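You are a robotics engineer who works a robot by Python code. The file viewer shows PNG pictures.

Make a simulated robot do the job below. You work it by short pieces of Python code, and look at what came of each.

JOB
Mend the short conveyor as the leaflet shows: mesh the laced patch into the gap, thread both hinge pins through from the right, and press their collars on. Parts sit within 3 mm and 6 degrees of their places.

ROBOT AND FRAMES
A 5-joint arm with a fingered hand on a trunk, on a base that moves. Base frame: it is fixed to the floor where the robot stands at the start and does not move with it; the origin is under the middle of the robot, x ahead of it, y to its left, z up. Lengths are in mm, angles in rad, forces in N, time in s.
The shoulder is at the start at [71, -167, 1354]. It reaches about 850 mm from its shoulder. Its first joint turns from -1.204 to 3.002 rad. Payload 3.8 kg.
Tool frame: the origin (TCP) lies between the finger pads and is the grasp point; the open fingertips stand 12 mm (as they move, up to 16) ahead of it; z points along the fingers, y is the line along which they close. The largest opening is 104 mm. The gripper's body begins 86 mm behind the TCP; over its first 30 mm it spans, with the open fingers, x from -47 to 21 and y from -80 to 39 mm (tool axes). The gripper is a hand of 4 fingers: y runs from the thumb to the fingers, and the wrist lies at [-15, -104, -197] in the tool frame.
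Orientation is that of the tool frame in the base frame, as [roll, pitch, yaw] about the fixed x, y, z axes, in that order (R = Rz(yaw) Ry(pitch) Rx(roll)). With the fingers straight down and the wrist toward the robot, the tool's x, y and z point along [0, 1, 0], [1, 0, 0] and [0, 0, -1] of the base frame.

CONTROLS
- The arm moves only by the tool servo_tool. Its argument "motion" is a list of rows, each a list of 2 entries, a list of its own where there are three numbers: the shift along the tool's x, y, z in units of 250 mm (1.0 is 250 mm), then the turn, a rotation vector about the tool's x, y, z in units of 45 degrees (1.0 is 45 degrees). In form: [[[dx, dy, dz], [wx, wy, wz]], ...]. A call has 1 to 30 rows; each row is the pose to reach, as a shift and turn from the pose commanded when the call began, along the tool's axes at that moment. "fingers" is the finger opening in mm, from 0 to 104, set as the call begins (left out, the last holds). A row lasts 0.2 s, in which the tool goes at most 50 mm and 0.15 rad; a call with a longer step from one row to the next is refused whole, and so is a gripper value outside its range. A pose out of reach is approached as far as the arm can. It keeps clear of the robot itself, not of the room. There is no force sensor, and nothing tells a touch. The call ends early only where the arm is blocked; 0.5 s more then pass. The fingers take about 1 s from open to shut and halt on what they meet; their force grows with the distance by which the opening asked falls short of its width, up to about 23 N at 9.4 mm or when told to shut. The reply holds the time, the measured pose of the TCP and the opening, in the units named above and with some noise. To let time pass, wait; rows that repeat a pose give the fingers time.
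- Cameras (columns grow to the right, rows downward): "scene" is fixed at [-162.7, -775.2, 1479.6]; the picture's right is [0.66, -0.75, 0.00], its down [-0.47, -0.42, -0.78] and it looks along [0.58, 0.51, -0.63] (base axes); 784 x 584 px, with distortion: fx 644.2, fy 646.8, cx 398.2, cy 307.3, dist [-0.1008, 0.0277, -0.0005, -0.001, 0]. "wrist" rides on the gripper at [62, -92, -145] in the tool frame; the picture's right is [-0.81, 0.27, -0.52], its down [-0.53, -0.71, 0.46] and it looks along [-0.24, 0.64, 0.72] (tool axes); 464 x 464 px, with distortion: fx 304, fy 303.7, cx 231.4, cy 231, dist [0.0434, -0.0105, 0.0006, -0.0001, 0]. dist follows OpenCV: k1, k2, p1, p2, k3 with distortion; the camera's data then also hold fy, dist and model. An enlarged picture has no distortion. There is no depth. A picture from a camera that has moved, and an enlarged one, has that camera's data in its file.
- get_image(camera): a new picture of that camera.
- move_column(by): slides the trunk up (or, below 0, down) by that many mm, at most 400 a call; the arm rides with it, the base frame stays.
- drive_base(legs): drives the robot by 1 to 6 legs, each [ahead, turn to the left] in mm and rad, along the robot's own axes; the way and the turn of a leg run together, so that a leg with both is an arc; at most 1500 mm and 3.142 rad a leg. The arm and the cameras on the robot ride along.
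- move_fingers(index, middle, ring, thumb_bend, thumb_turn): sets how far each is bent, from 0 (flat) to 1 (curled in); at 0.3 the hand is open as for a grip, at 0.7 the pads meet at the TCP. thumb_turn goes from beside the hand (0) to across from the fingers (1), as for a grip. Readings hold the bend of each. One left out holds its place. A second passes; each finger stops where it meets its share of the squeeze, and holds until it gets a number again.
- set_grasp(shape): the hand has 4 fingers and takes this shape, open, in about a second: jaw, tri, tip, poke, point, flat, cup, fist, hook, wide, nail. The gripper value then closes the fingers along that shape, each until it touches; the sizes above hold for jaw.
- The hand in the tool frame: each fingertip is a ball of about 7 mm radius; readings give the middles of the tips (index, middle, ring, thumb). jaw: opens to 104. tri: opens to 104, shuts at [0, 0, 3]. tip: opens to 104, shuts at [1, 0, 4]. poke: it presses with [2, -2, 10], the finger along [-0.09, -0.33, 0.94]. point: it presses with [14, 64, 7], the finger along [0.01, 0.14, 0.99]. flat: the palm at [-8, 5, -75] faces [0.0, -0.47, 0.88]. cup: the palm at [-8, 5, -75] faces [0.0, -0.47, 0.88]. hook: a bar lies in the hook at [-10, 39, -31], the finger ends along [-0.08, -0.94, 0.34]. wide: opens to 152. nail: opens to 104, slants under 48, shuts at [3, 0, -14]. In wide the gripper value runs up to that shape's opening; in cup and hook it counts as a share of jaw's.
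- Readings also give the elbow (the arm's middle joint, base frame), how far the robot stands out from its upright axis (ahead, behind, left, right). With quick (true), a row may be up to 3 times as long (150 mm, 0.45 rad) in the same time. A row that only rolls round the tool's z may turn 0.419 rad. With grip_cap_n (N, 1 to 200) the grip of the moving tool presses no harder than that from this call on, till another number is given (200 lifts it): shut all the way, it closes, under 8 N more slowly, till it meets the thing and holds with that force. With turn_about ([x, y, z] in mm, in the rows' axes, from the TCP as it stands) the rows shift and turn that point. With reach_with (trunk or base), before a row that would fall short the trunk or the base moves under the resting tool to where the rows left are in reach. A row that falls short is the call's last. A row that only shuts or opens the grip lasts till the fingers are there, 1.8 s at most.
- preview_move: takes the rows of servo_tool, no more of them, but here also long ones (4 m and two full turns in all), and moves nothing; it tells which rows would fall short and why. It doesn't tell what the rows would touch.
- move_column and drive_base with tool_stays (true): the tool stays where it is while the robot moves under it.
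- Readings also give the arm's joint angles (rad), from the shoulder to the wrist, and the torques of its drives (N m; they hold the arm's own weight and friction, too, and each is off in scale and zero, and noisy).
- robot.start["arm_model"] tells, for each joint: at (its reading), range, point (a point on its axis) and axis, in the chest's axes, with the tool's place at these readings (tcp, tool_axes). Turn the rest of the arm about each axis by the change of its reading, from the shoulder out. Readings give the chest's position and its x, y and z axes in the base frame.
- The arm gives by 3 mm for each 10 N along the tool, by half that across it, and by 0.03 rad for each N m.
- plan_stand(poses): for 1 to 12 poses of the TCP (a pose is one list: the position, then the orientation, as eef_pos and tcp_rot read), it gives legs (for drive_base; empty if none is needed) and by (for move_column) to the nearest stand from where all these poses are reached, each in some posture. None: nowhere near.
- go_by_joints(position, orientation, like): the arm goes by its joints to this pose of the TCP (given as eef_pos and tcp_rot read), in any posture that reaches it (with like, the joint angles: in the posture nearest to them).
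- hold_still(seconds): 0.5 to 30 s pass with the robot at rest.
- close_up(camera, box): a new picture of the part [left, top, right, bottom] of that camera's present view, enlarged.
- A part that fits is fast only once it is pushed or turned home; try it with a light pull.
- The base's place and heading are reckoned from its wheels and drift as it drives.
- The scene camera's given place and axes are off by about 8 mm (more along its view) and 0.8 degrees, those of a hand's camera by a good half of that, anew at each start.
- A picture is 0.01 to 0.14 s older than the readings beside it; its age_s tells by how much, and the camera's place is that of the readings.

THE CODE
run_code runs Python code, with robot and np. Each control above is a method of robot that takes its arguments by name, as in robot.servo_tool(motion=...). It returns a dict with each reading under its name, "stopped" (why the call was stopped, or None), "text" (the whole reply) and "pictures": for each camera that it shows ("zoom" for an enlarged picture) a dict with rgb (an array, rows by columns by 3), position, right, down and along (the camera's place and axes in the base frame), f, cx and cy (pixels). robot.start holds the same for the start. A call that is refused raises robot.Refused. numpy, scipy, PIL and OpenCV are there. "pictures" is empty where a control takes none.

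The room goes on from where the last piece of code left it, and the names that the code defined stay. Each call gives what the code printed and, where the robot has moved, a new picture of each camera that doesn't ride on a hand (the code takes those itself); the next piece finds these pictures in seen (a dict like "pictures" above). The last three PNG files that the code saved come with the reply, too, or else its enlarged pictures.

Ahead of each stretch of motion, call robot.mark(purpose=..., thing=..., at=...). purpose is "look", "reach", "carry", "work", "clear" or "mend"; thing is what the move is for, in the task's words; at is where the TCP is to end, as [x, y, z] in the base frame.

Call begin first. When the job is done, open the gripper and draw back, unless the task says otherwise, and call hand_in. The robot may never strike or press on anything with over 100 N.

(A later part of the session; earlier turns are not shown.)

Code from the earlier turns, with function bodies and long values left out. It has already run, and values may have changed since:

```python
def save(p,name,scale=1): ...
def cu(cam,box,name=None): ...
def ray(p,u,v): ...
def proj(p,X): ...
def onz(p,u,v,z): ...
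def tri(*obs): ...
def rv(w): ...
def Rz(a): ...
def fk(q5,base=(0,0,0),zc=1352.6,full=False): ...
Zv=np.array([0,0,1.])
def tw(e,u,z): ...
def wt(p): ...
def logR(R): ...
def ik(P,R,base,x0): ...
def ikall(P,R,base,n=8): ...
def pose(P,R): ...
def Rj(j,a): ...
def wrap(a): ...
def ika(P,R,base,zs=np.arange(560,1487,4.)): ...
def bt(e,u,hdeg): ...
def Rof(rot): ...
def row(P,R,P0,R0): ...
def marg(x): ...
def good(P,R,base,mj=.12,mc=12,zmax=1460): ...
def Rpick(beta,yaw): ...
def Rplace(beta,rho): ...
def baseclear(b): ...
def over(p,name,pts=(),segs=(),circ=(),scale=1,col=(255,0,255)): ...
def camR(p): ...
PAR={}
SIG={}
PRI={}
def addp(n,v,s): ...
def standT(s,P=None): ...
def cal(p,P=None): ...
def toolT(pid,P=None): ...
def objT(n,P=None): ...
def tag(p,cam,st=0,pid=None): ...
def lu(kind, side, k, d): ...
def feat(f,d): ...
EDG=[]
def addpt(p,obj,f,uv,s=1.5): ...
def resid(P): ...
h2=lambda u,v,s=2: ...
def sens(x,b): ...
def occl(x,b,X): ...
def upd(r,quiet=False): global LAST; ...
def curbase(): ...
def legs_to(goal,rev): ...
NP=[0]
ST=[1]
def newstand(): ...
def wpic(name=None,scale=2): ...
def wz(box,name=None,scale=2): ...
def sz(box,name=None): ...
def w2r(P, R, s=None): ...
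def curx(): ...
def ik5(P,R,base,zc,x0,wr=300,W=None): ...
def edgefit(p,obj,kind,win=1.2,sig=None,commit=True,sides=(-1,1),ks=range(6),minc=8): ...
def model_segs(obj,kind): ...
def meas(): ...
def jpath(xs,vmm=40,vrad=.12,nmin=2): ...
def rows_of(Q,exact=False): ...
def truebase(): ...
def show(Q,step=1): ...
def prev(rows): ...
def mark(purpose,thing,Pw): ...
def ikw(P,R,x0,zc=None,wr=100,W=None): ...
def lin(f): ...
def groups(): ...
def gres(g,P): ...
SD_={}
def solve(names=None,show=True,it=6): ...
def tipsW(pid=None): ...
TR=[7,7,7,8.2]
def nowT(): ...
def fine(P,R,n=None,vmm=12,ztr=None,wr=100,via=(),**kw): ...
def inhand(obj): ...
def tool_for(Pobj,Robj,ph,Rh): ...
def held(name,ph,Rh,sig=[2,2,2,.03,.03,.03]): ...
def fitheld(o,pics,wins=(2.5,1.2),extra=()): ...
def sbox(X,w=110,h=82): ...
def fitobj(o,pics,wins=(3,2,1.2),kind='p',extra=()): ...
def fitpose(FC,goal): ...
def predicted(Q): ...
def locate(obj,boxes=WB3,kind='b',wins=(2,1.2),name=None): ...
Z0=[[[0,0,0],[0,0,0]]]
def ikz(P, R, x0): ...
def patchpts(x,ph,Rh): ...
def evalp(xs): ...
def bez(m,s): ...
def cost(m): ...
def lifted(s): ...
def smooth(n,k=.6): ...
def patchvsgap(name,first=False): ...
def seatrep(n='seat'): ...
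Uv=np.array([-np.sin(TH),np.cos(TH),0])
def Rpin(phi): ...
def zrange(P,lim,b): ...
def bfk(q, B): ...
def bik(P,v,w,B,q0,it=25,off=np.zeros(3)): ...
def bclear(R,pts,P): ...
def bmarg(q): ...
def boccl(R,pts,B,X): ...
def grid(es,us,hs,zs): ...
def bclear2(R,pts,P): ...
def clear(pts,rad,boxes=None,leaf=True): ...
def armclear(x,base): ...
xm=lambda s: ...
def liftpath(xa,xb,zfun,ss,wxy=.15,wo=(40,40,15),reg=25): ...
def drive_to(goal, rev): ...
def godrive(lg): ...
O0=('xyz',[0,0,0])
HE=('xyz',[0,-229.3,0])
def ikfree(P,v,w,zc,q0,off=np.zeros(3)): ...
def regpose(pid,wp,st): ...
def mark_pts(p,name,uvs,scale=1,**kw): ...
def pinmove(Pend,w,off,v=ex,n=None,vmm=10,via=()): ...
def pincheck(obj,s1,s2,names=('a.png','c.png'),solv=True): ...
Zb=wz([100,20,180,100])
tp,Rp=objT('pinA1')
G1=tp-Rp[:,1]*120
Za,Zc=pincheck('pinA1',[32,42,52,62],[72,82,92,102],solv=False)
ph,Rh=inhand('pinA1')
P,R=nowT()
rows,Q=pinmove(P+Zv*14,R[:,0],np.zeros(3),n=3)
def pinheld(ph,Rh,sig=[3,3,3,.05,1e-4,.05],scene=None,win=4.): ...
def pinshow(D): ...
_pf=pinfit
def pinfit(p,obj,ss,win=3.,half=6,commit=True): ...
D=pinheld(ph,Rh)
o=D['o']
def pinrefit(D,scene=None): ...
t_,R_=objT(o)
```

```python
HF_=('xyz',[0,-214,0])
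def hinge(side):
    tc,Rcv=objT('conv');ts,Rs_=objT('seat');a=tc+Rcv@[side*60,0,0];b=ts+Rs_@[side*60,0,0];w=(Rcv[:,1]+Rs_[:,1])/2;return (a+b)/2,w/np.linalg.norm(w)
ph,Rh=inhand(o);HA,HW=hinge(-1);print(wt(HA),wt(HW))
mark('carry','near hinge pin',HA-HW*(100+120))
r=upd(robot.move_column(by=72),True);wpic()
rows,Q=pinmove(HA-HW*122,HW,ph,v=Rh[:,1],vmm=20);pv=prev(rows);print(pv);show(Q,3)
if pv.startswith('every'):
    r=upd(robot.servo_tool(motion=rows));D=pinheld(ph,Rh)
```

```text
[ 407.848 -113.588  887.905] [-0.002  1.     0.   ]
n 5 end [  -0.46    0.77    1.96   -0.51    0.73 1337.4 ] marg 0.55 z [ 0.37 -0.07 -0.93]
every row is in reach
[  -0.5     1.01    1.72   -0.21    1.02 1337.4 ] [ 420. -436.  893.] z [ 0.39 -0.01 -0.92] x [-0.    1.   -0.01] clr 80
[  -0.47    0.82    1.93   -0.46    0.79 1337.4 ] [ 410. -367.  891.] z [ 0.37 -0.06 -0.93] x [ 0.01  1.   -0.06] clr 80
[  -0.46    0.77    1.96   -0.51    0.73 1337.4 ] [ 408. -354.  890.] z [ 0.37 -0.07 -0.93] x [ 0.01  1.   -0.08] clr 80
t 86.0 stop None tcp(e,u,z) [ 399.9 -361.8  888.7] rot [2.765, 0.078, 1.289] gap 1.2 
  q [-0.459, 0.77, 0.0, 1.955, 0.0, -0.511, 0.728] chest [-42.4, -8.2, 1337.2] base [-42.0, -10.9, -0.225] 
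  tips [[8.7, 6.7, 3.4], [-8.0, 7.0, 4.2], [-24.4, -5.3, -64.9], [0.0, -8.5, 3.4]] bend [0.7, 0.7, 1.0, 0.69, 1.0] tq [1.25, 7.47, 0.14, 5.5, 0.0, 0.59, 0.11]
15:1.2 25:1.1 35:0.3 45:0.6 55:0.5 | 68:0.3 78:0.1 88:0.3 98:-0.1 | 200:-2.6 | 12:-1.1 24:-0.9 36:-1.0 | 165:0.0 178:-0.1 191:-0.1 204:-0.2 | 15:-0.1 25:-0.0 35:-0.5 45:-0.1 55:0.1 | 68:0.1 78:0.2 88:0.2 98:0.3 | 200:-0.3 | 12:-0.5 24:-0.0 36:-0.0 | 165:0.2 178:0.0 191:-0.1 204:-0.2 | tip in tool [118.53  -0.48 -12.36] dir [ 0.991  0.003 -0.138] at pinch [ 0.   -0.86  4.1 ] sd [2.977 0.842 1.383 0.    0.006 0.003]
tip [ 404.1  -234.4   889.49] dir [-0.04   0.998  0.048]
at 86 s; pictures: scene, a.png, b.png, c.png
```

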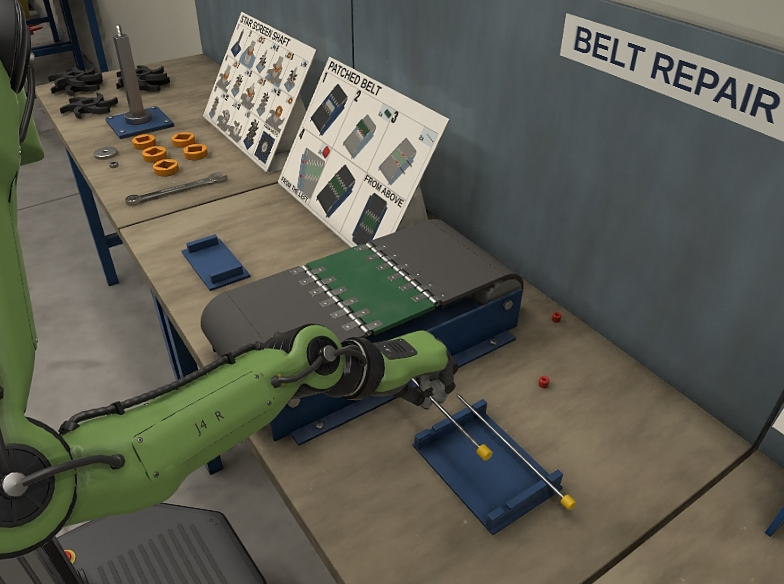

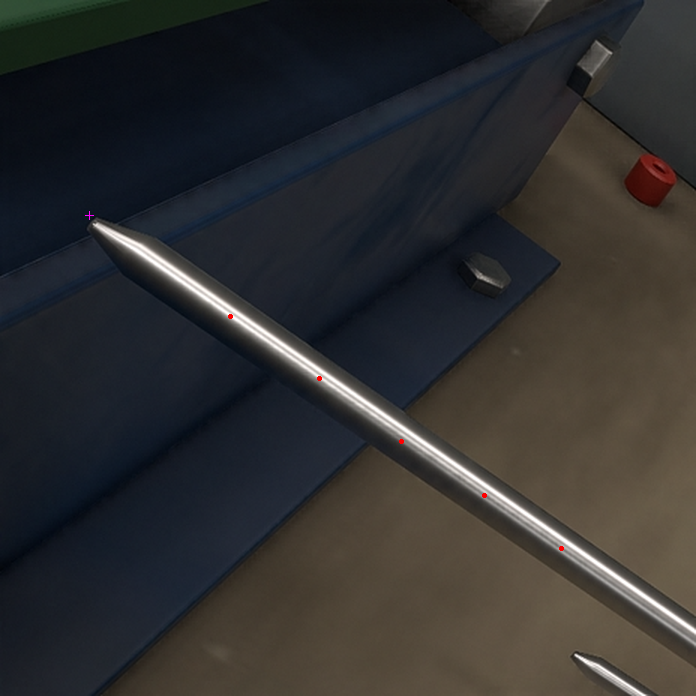

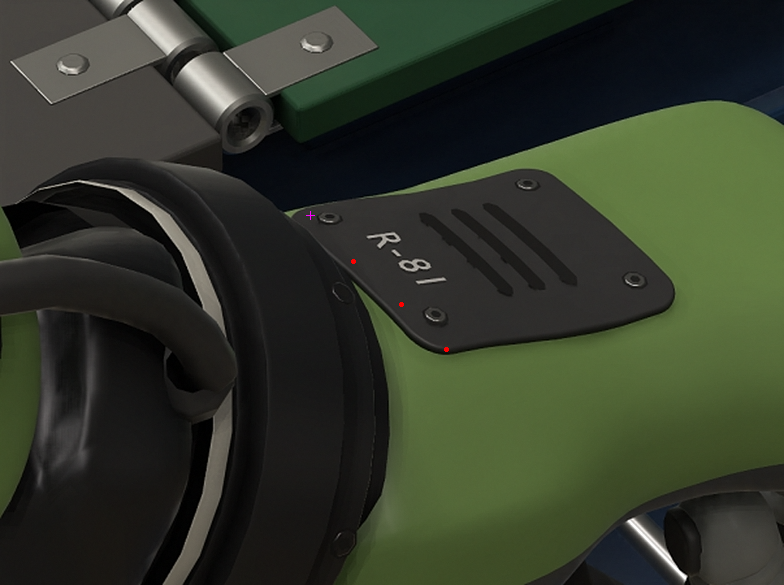

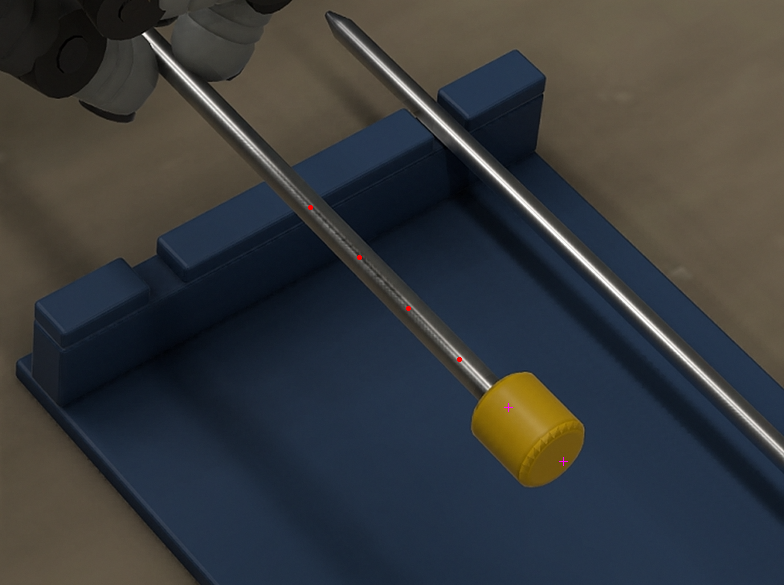

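```python
o=D['o'];EDG[:]=[e for e in EDG if e[1]!=o];PAR[o[0]]=PRI[o[0]].copy();k='pn%d'%NP[0];PAR[k][:]=0
addpt(D['Za'],o,O0,h2(92,225,1.5),.8);addpt(D['Sb'],o,HE,(556,456),2)
addpt(D['Za'],'pinB0',O0,h2(574,656,1.5),.8);addpt(D['Za'],'col2',O0,h2(659,167,1.5),.8)
pinrefit(D,scene=([],[140,152,165,178,191,204]))
Zt=wz([0,0,150,150]);t_,R_=objT(o)
over(cal(Zt),'b.png',segs=model_segs('conv','b')+model_segs('seat','p'),scale=2)
mark_pts(D['Zh'],'a.png',[a[1] for a in D['e'][2]],1.5,pts=[t_-R_[:,1]*214,t_-R_[:,1]*229.3])
```

```text
15:0.6 25:0.6 35:0.0 45:0.5 55:0.5 | 68:0.5 78:0.5 88:0.8 98:0.6 | 200:-0.4 |  | 140:-0.1 152:0.0 165:-0.3 178:-0.3 191:-0.3 204:-0.3 | rms 1.25 n 24 max 3.0
p34 [119.3556, 1.4474, -8.9831, -0.0, 0.0255, 0.003] +- [0.434, 0.64, 0.955, 0.0, 0.005, 0.003]
pn34 [-0.0011, -0.0007, -0.0006, 0.0932, -0.8652, 0.3138] +- [0.002, 0.001, 0.001, 0.449, 0.398, 0.487]
tip in tool [119.36   1.45  -8.98] dir [ 0.994  0.022 -0.103] at pinch [ 0.   -1.22  3.4 ] sd [0.434 0.64  0.955 0.    0.005 0.003]
tip [ 408.13 -234.81  887.8 ] dir [-0.008  1.     0.022]
at 86 s; pictures: c.png, b.png, a.png
```

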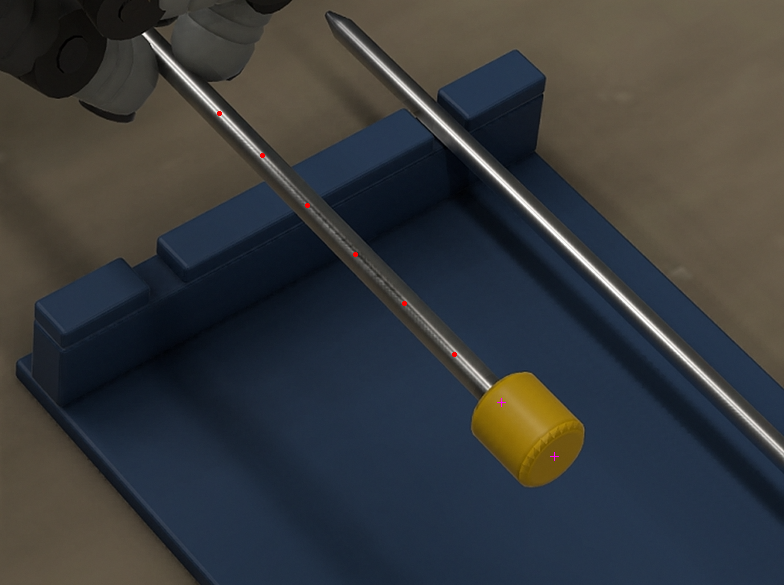

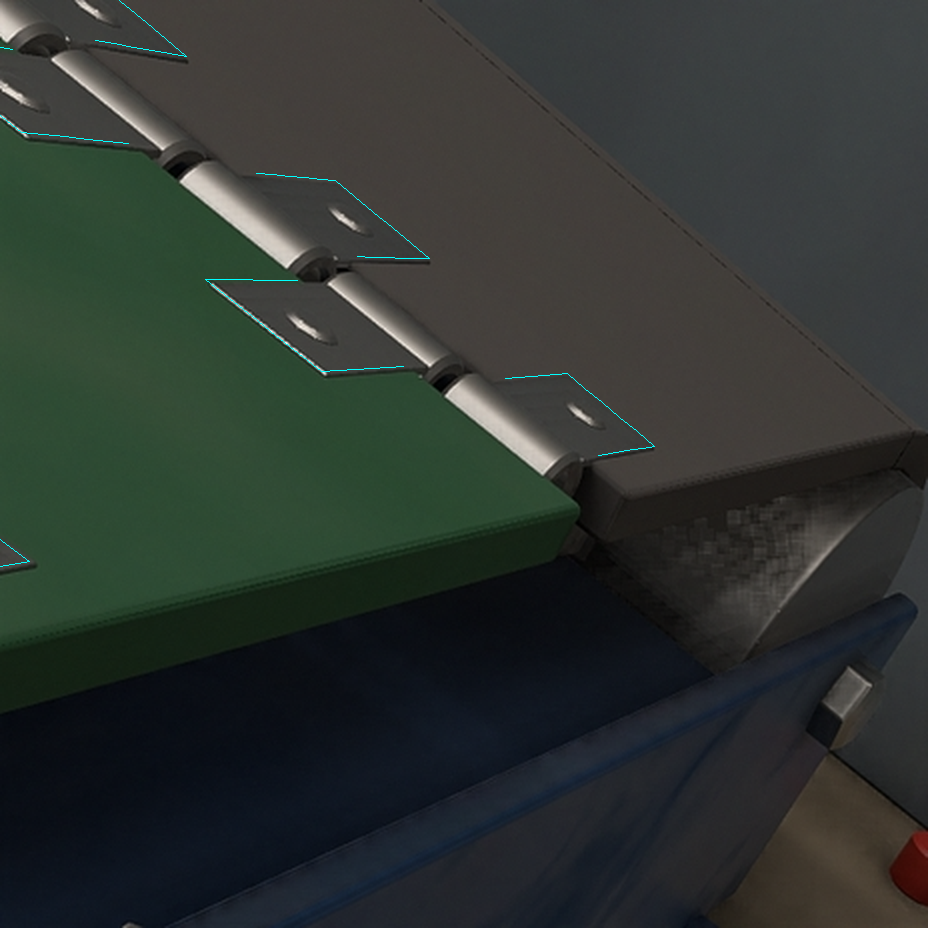

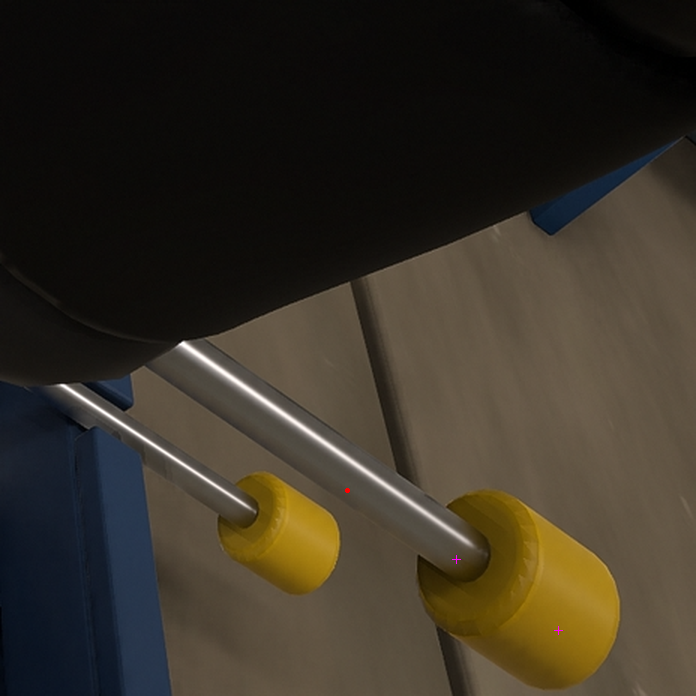

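```python
def addline(p,o,uv,s=1.): EDG.append((p,o,O0,HF_,np.array([uv],float),s))
EDG[:]=[e for e in EDG if not(e[1]==o and e[0] is D['Zh'])]
addpt(D['Zh'],o,HF_,h2(469,554,1.5),3);addline(D['Zh'],o,h2(469,554,1.5),1.5)
for o_,f,s in [('conv',('sc','b',1,5,1),(567,373)),('conv',('sc','b',1,5,-1),(655,447)),('conv',('sc','b',1,4,-1),(430,260)),('seat',('sc','p',1,5,1),(206,280)),('seat',('sc','p',1,5,-1),(326,374)),('seat',('sc','p',-1,5,-1),(35,564))]: addpt(Zt,o_,f,h2(*s),1.2)
addpt(D['Zh'],'pinB0',HF_,h2(246,516,1.5),2)
solve([o[0],k],show=[o[0],k]);pinshow(D)
for g in groups():
    if k in g['dep']: print(g['o'],gres(g,PAR).round(1))
```

```text
rms 0.86 n 40 max 2.0
p34 [118.9228, 0.7116, -9.6709, -0.0, 0.0237, -0.0023] +- [0.316, 0.484, 0.733, 0.0, 0.004, 0.003]
pn34 [-0.0006, -0.0013, -0.0014, -0.1066, -0.5632, 0.1837] +- [0.001, 0.001, 0.001, 0.267, 0.271, 0.275]
tip in tool [118.92   0.71  -9.67] dir [ 0.995  0.017 -0.101] at pinch [ 0.   -1.32  2.45] sd [0.316 0.484 0.733 0.    0.004 0.003]
tip [ 407.   -235.    888.17] dir [-0.012  1.     0.019]
('p34', 34) [ 1.1 -1.   1.6  1.5 -1.6  0.3  0.3]
('p34', 34) [-0.9 -0.9  1.1  1.5 -0.5 -0.8 -0.8 -1.1]
pinB0 [ 2.  -0.3]
col2 [-0.7  0.1]
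('p34', 34) [0.1 0.4 0.6]
conv [0.5 0.7 0.1 0.  0.3 0. ]
seat [ 0.6  0.4 -1.2 -0.4 -0.9 -0.7]
pinB0 [-0.  -1.5]
('p34', 34) [-0.1  0.   1.  -0.4]
at 86 s; pictures: a.png, b.png, c.png
```

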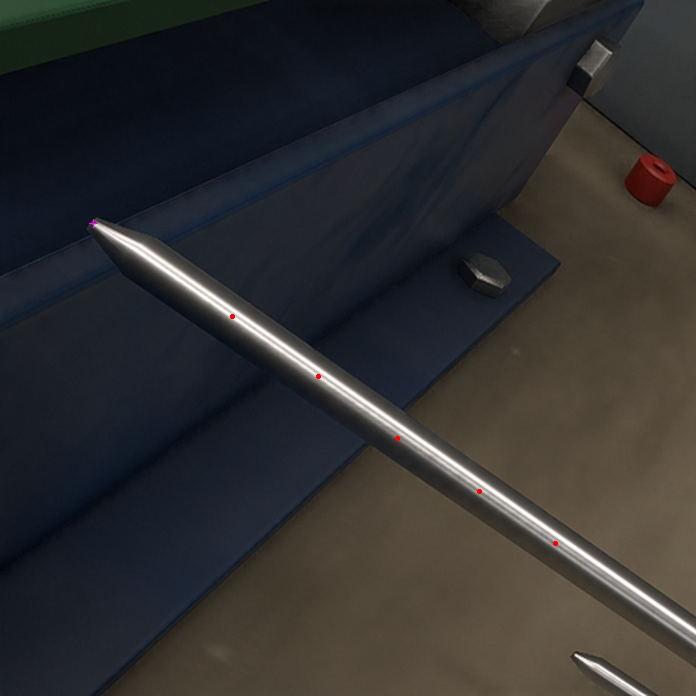

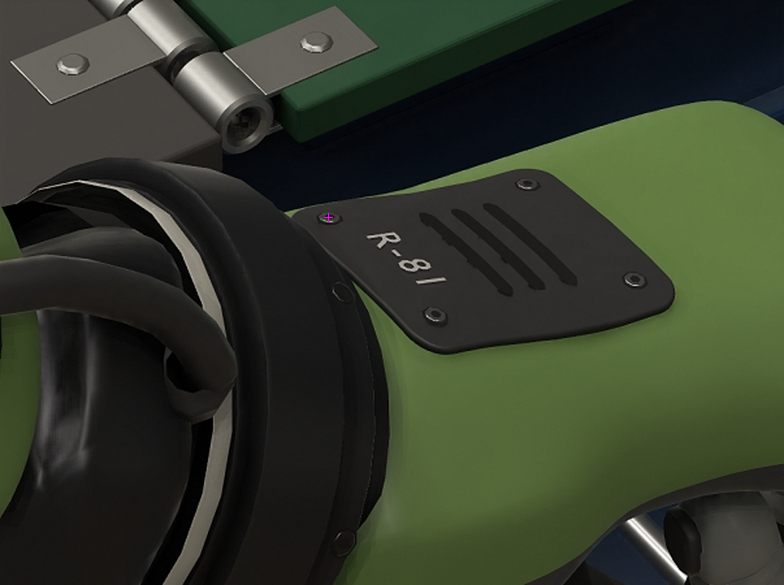

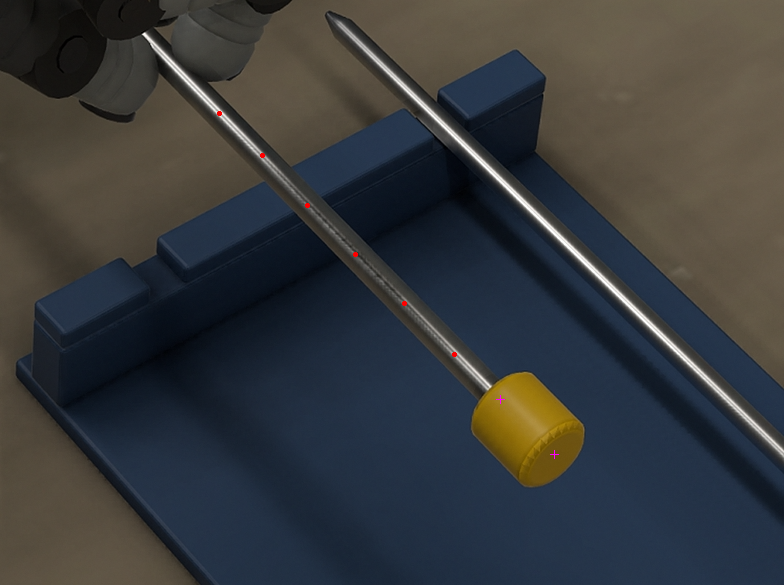

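```python
ph,Rh=inhand(o);mark('work','near hinge pin',HA-HW*(98.5+119))
rows,Q=pinmove(HA-HW*98.5,HW,ph,v=Rh[:,1],vmm=7)
r=upd(robot.servo_tool(motion=rows))
def loopring(side,s=-94.35,r=(3.1,6),obj='seat'):
    t_,R_=objT(obj);a=np.linspace(0,2*np.pi,25);S=[]
    for rr in r:
        Pq=[t_+R_@[side*60+rr*np.cos(x),s,rr*np.sin(x)] for x in a];S+=list(zip(Pq[:-1],Pq[1:]))
    return S
def mouth(side,ph,Rh,obj):
    wpic();n='p%d'%NP[0];o=held(n,ph,Rh,[1,1,1,1e-4,.012,.012])
    D=dict(o=o,Za=wz([0,100,160,260]),Zc=wz([120,190,270,340]),Zh=wz([270,290,370,390]),Zm=wz([0,110,80,190]),Zt=wz([0,0,150,150]))
    t_,R_=objT(o);D['Sa']=sz(sbox(t_-R_[:,1]*5,70,52));D['Sb']=sz(sbox(t_-R_[:,1]*190,110,82));kw=dict(pts=[t_,t_-R_[:,1]*214,t_-R_[:,1]*229.3])
    over(cal(D['Zm']),'a.png',segs=loopring(side,obj=obj),scale=2,**kw);over(cal(D['Sa']),'b.png',segs=loopring(side,obj=obj),**kw);over(cal(D['Sb']),'c.png',**kw)
    print('tip',wt(t_).round(2),'dir',wt(R_[:,1]).round(4));return D
D=mouth(-1,ph,Rh,'seat')
```

```text
n 4 end [  -0.43    0.68    2.01   -0.61    0.62 1337.2 ] marg 0.5 z [ 0.35 -0.1  -0.93]
t 87.1 stop None tcp(e,u,z) [ 401.4 -340.   892.6] rot [2.777, 0.098, 1.28] gap 0.6 
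  q [-0.428, 0.675, 0.0, 2.012, 0.0, -0.611, 0.62] chest [-42.3, -8.2, 1337.2] base [-42.0, -10.9, -0.225] 
  tips [[7.4, 8.1, 4.9], [-8.0, 7.0, 4.2], [-25.1, -3.7, -65.8], [0.0, -8.5, 3.4]] bend [0.69, 0.7, 1.0, 0.69, 1.0] tq [1.7, 6.65, 0.12, 5.92, 0.0, 0.53, 0.03]
tip [ 406.64 -211.36  889.31] dir [-0.003  1.     0.002]
at 87 s; pictures: scene, a.png, b.png, c.png
```

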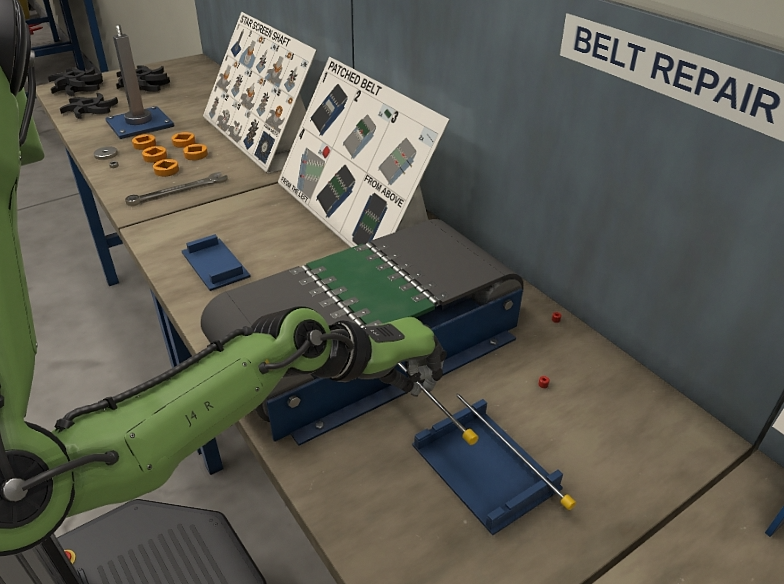

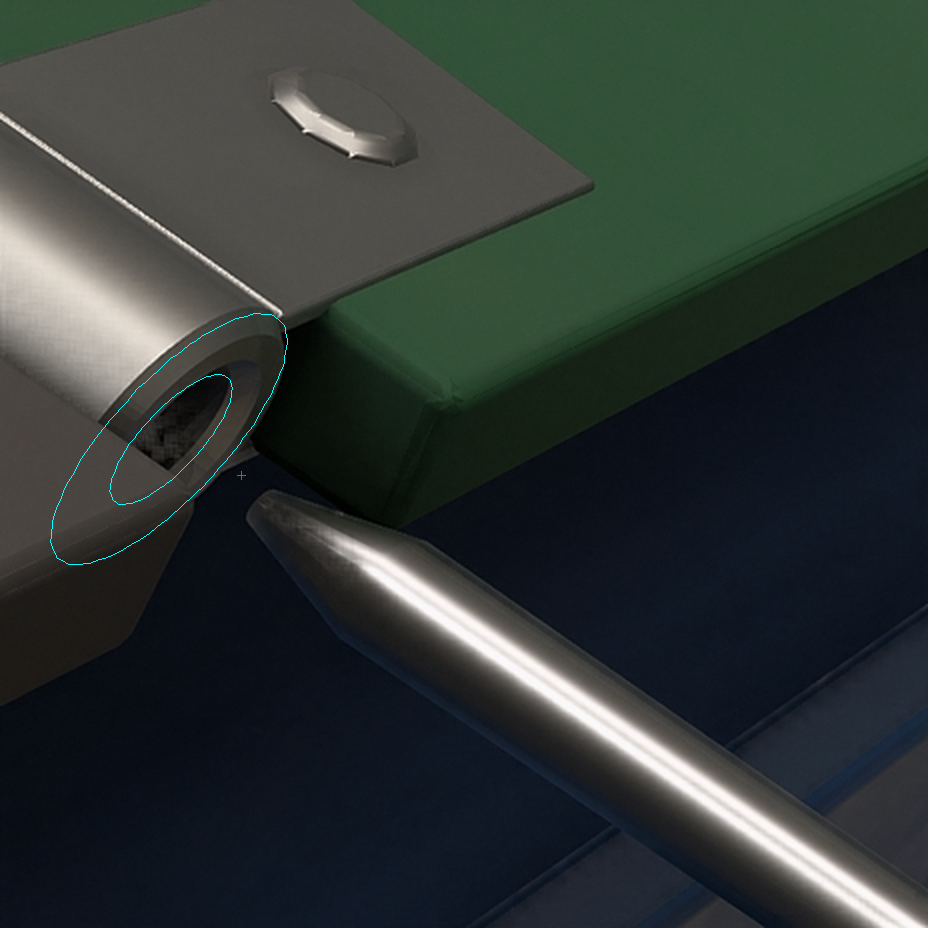

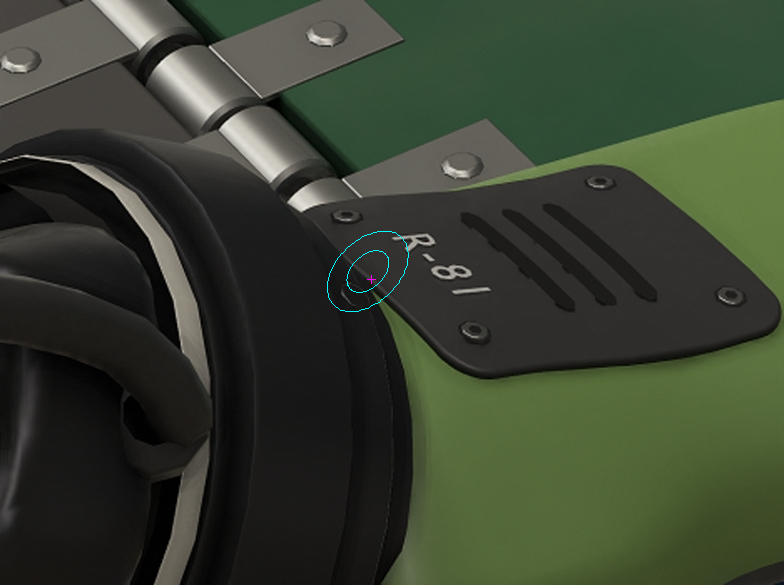

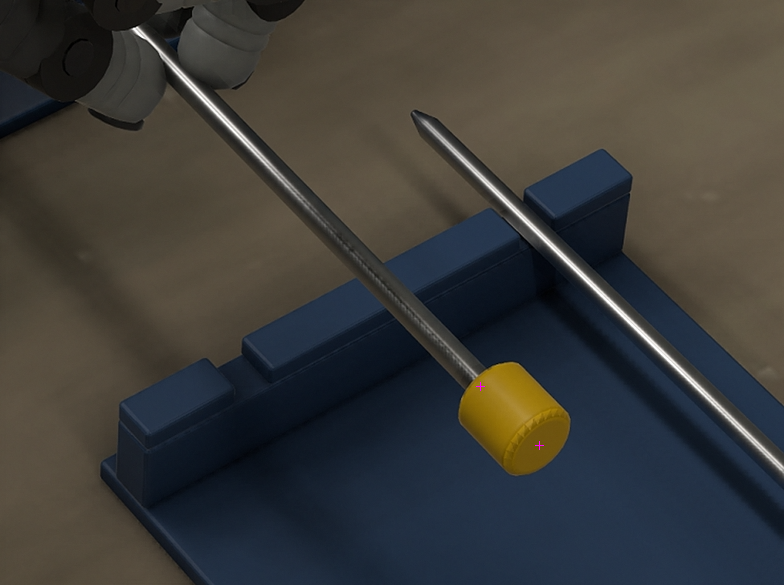

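```python
o=D['o'];k='pn%d'%NP[0]
addpt(D['Zm'],o,O0,h2(259,504),1.5);addpt(D['Sb'],o,HE,(540,446),2)
addpt(D['Zm'],'seat',('sc','p',-1,5,-1),h2(594,183),1.5);addpt(D['Zm'],'seat',('riv','p',-1,5),h2(346,108),3);addpt(D['Zm'],'seat',('hole','p',-1,5,-1),h2(166,433),3)
print(len(edgefit(D['Zt'],'conv','b',win=1.)),len(edgefit(D['Zt'],'seat','p',win=1.)))
solve([o[0],k],show=False)
D['e']=[pinfit(D['Zm'],o,[12,18,24],1.,half=3)+pinfit(D['Za'],o,[35,45,55],1.),pinfit(D['Zc'],o,[68,78,88,98],1.),[],[],pinfit(D['Sb'],o,[140,152,165,178,191,204],1.)]
solve([o[0],k],show=[o[0],k]);t_,R_=objT(o);ph,Rh=inhand(o);print(ph,Rh[:,1],'tip',wt(t_),wt(R_[:,1]),'hinge',wt(HA-HW*94))
kw=dict(pts=[t_,t_-R_[:,1]*214,t_-R_[:,1]*229.3],segs=[(t_+R_[:,1]*10,t_-R_[:,1]*229)])
over(cal(D['Zh']),'a.png',scale=1.5,**kw);over(cal(D['Zt']),'b.png',segs=model_segs('conv','b')+model_segs('seat','p'),scale=2);over(cal(D['Zc']),'c.png',scale=2,**kw)
```

```text
0 7
12:0.1 | 35:0.2 45:-0.1 55:-0.1 | 68:-0.2 78:-0.2 88:-0.3 98:-0.4 | 165:0.9 178:0.2 191:0.5 204:0.3 | rms 0.7 n 36 max 2.7
p35 [118.4123, 0.9813, -8.3018, 0.0, -0.0095, 0.0011] +- [0.313, 0.466, 0.678, 0.0, 0.003, 0.002]
pn35 [-0.0018, -0.0001, -0.0007, 0.2145, -0.0427, -0.3198] +- [0.002, 0.001, 0.001, 0.384, 0.265, 0.387]
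[118.412   0.981  -8.302] [ 0.996  0.018 -0.092] tip [ 407.678 -212.25   887.879] [ 0.002  1.    -0.009] hinge [ 408.014 -207.588  887.895]
at 87 s; pictures: a.png, b.png, c.png
```

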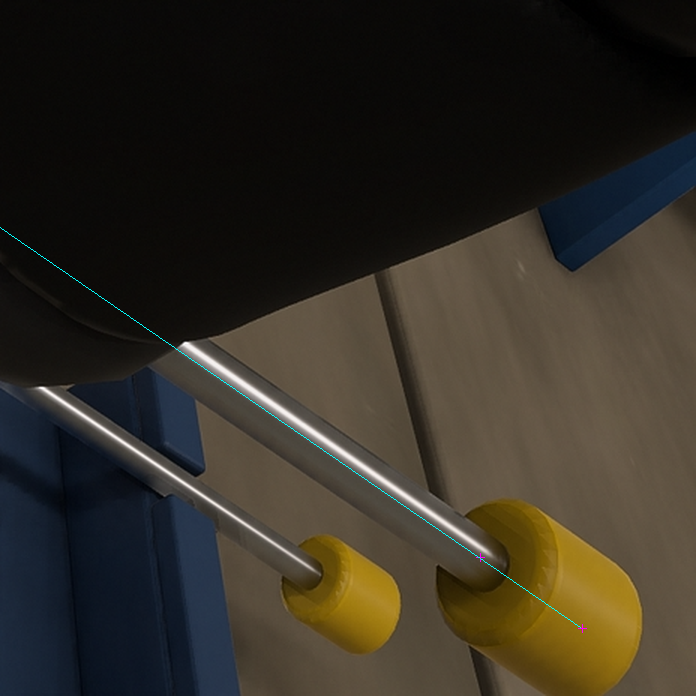

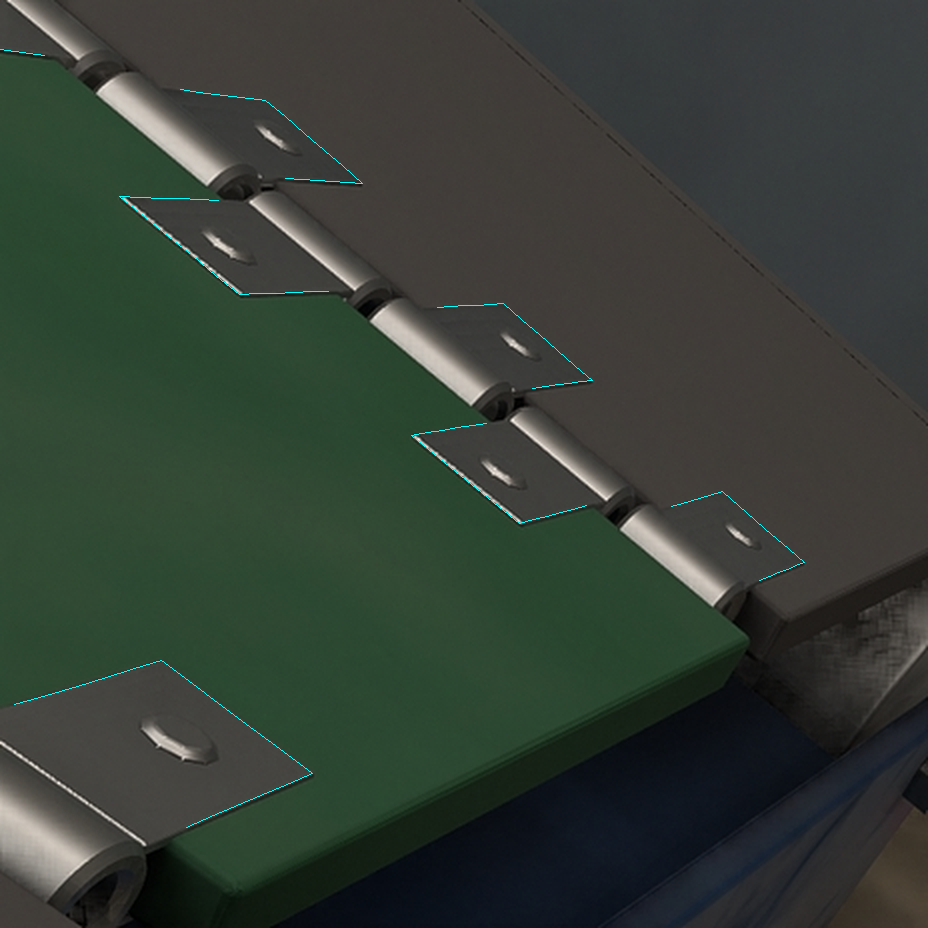

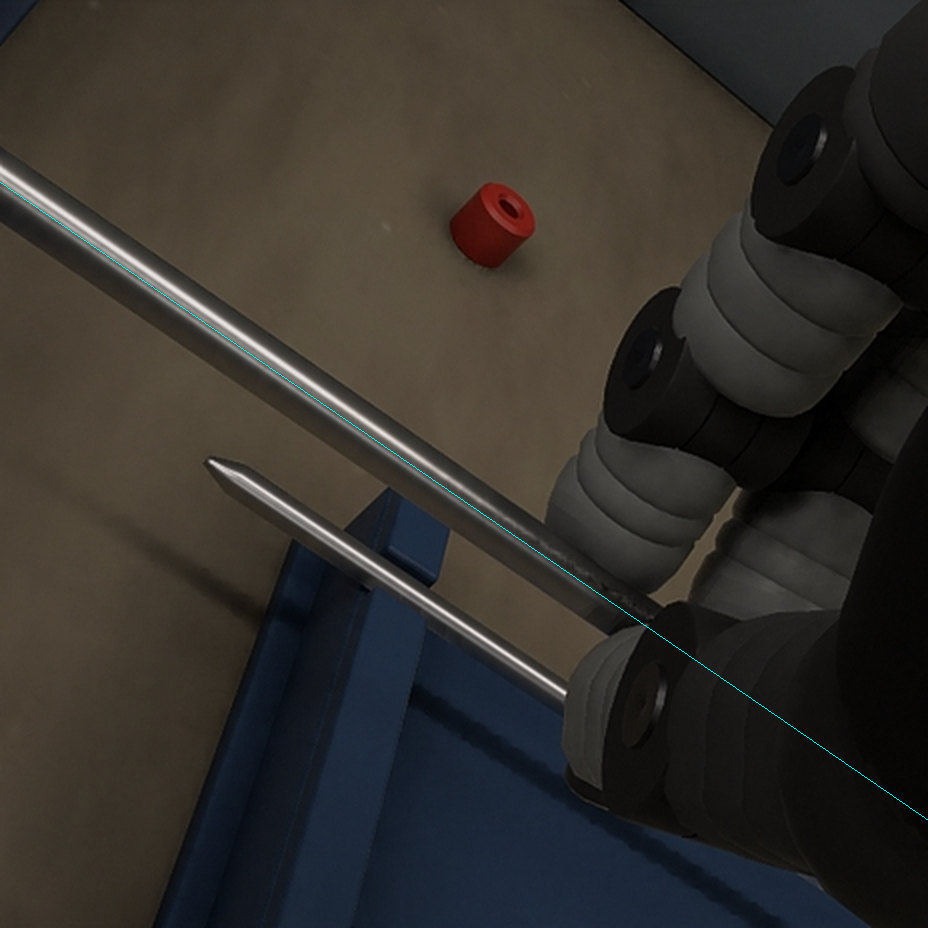

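```python
rows,Q=pinmove(HA-HW*58,HW,ph,v=Rh[:,1],vmm=6)
r=upd(robot.servo_tool(motion=rows))
def threadcheck(ph,Rh):
    wpic();n='p%d'%NP[0];o=held(n,ph,Rh,[3,1,1,1e-4,.015,.015]);t_,R_=objT(o)
    D=dict(o=o,Za=wz([0,100,230,330]),Zh=wz([270,290,370,390]),Zt=wz([0,0,230,230]),Sb=sz(sbox(t_-R_[:,1]*170,130,97)))
    kw=dict(pts=[t_-R_[:,1]*214,t_-R_[:,1]*229.3],segs=[(t_,t_-R_[:,1]*229)])
    over(cal(D['Za']),'a.png',segs=model_segs('conv','b')+model_segs('seat','p')+kw['segs'],scale=2);over(cal(D['Zh']),'b.png',scale=1.5,**kw);over(cal(D['Sb']),'c.png',pts=kw['pts'])
    print('tip',wt(t_).round(2),'dir',wt(R_[:,1]).round(4));return D
D=threadcheck(ph,Rh)
```

```text
n 7 end [  -0.39    0.52    2.06   -0.69    0.46 1337.2 ] marg 0.45 z [ 0.35 -0.09 -0.93]
t 88.9 stop None tcp(e,u,z) [ 401.2 -298.1  891.3] rot [2.778, 0.088, 1.287] gap 0.6 
  q [-0.393, 0.522, 0.0, 2.059, 0.0, -0.686, 0.469] chest [-42.4, -8.4, 1337.2] base [-42.0, -10.9, -0.225] 
  tips [[7.9, 5.1, 2.6], [-9.4, 5.0, 2.8], [-25.1, -3.7, -65.8], [0.4, -3.9, 2.1]] bend [0.71, 0.71, 1.0, 0.72, 1.0] tq [1.15, 4.75, 0.13, 6.61, 0.01, 0.56, 0.04]
tip [ 408.41 -172.51  888.03] dir [-0.003  1.     0.002]
at 89 s; pictures: scene, a.png, b.png, c.png
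```

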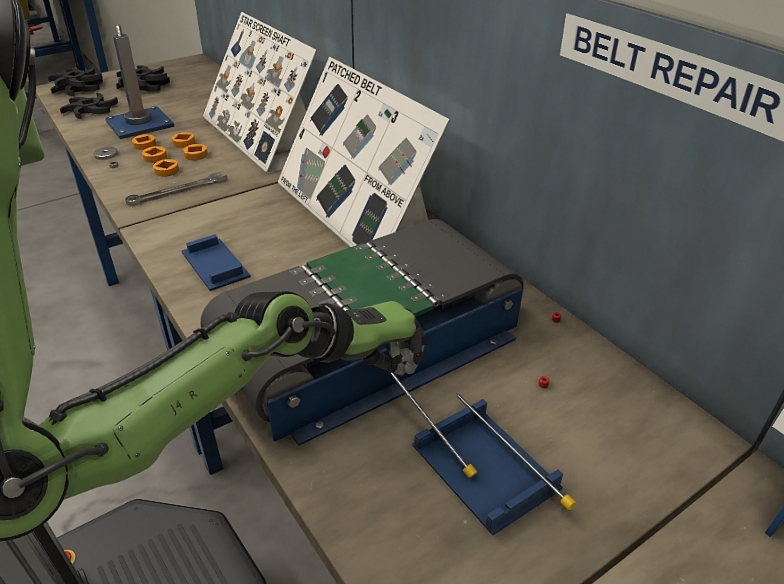

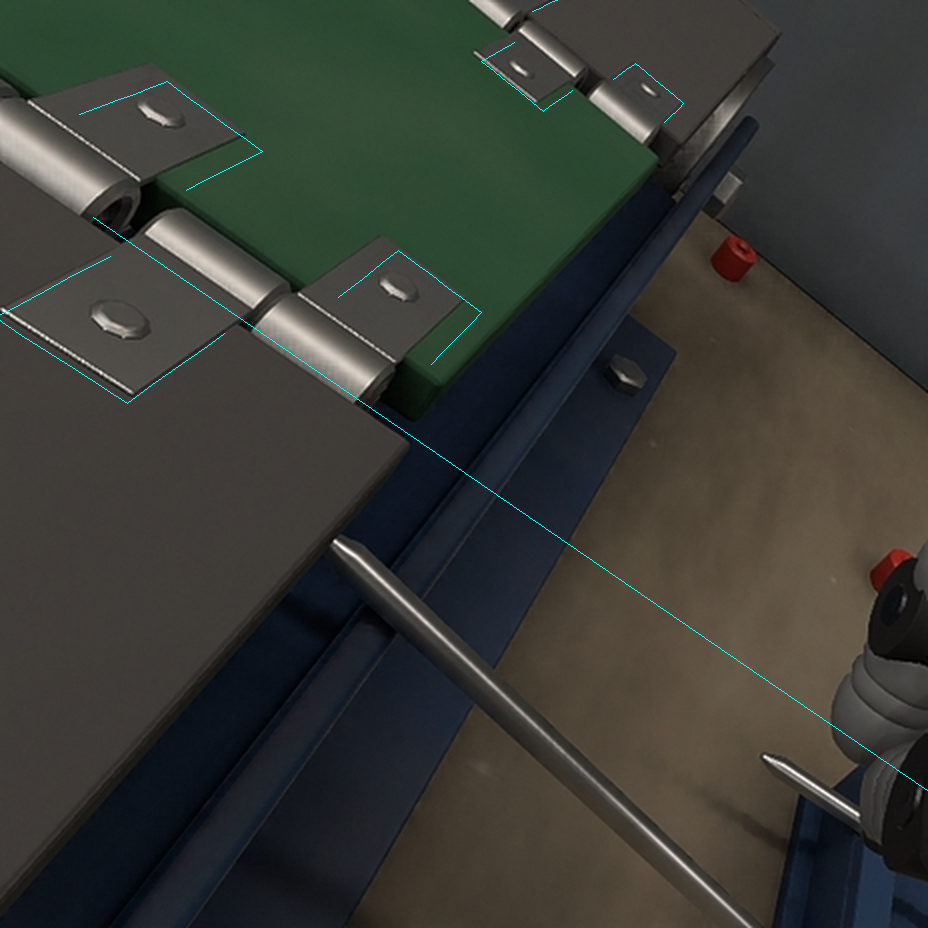

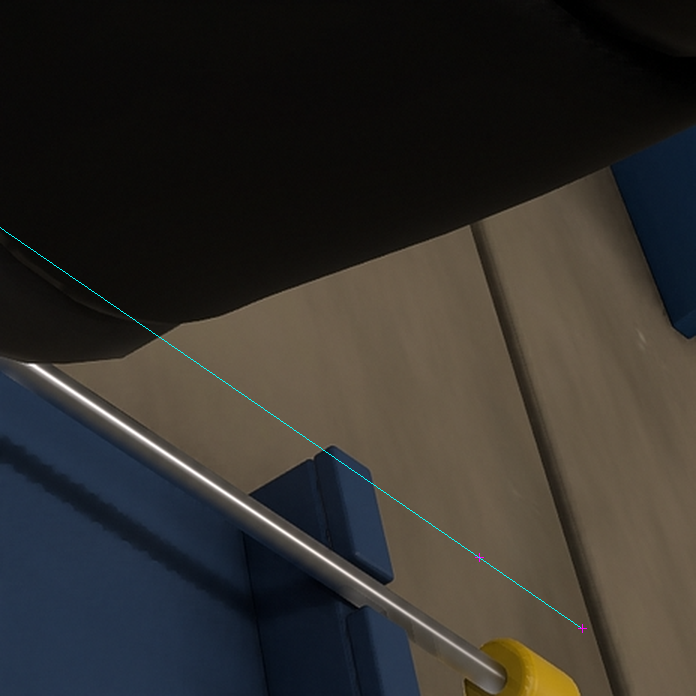

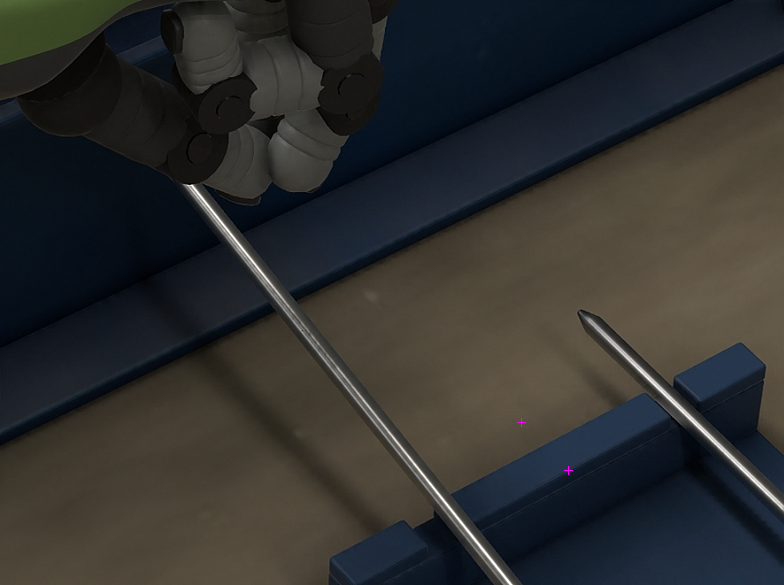

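```python
k='pn%d'%NP[0]
addp('seat2',PAR['seat']+np.r_[Uv*3,0,0,0],[2,2,.3,.002,.002,.01])
Sx=sz([295,230,445,342]);Zt=D['Zt']
for w in (2,1.2):
    EDG[:]=[e for e in EDG if e[1]!='seat2' and not(e[0] is Zt or e[0] is D['Za'])]
    print(len(edgefit(Sx,'seat2','p',win=w)),len(edgefit(Zt,'seat2','p',win=w)),len(edgefit(D['Za'],'conv','b',win=w)),len(edgefit(Zt,'conv','b',win=w)));solve(['seat2',k],show=['seat2',k] if w<2 else False)
seatrep('seat2')
Sp=sz([380,360,500,490],'a.png');Wf=robot.get_image(camera='wrist')['pictures']['wrist'];tag(Wf,'wrist',ST[0],NP[0]);save(Wf,'b.png',2)
Zm=wz([60,160,140,240],'c.png',2)
```

```text
27 13 3 3
30 13 3 2
rms 0.41 n 96 max 1.9
seat2 [424.5543, -226.267, 887.8093, 0.0008, 0.0024, -0.2633] +- [0.165, 0.136, 0.152, 0.001, 0.001, 0.001]
pn36 [-0.0005, -0.0016, -0.001, -0.9231, 0.0318, -0.5787] +- [0.002, 0.001, 0.001, 0.294, 0.226, 0.358]
patch in gap frame [-0.22  1.58 -0.11] [ 0.04  0.14 -0.41]
at 89 s; pictures: a.png, b.png, c.png
```

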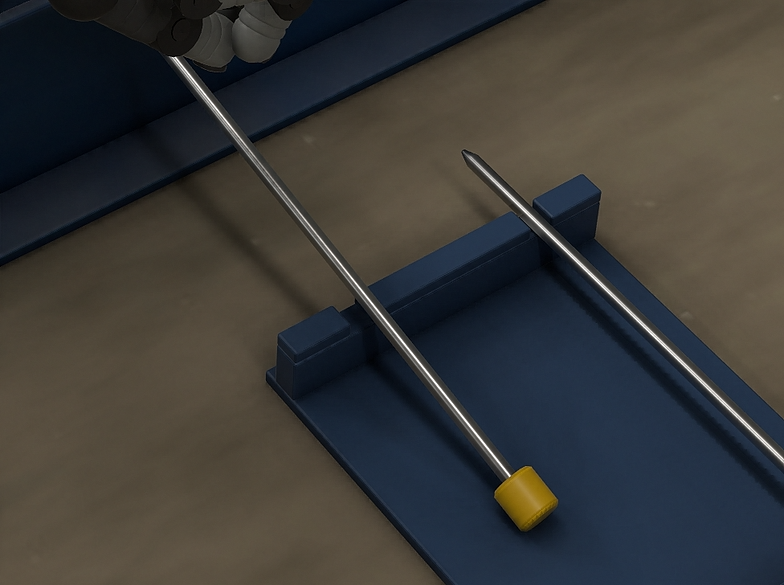

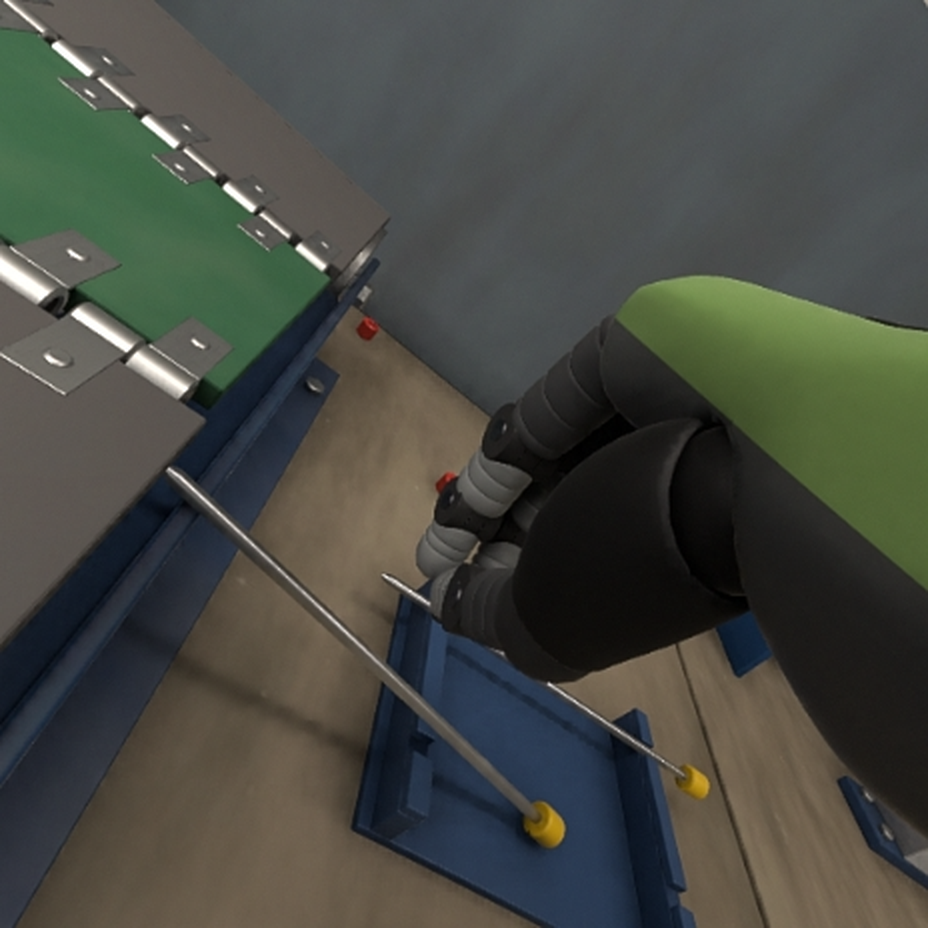

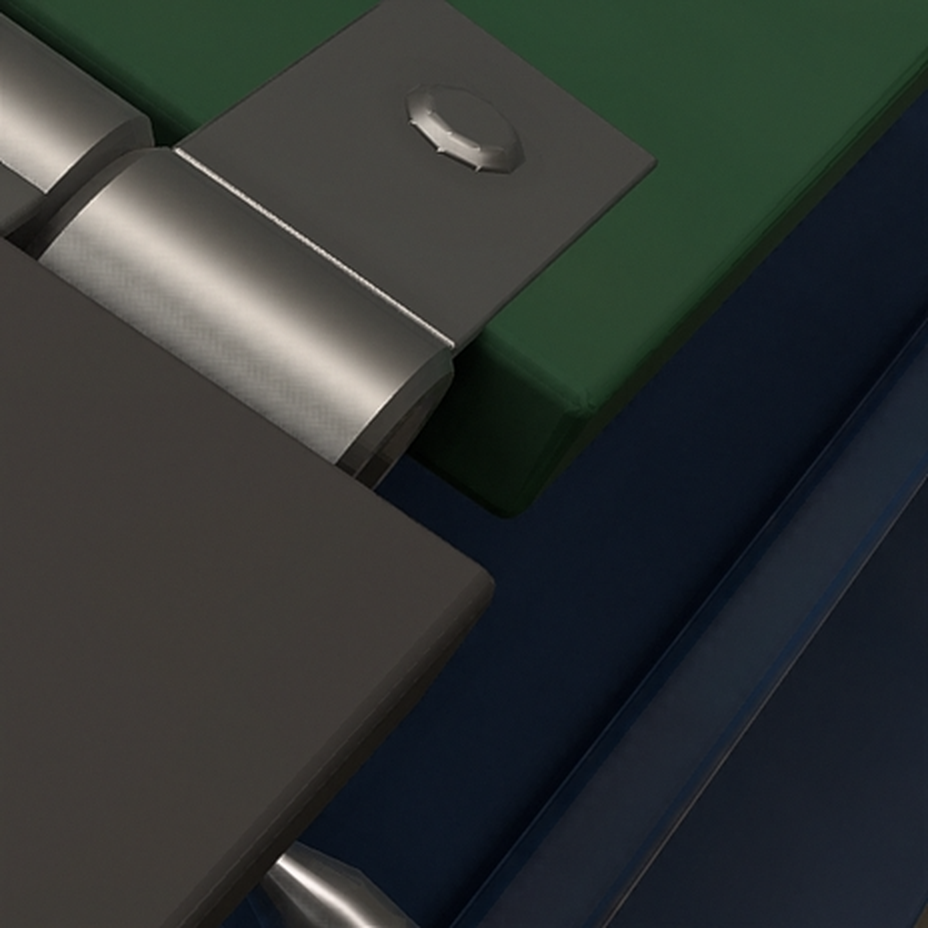

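```python
k='pn%d'%NP[0]
Zt1=wz([60,210,140,290]);Zt2=wz([230,370,310,450]);Sh=sz([440,445,500,490])
Xh,e=tri((cal(Sp),527,499),(cal(Wf),*h2(544,824)));print('head centre',wt(Xh),e)
save(Zt1,'a.png',1.5);save(Zt2,'b.png',1.5);save(Sh,'c.png')
```

```text
head centre [ 429.46  -420.025  793.434] [0.03, 0.03]
at 89 s; pictures: a.png, b.png, c.png
```

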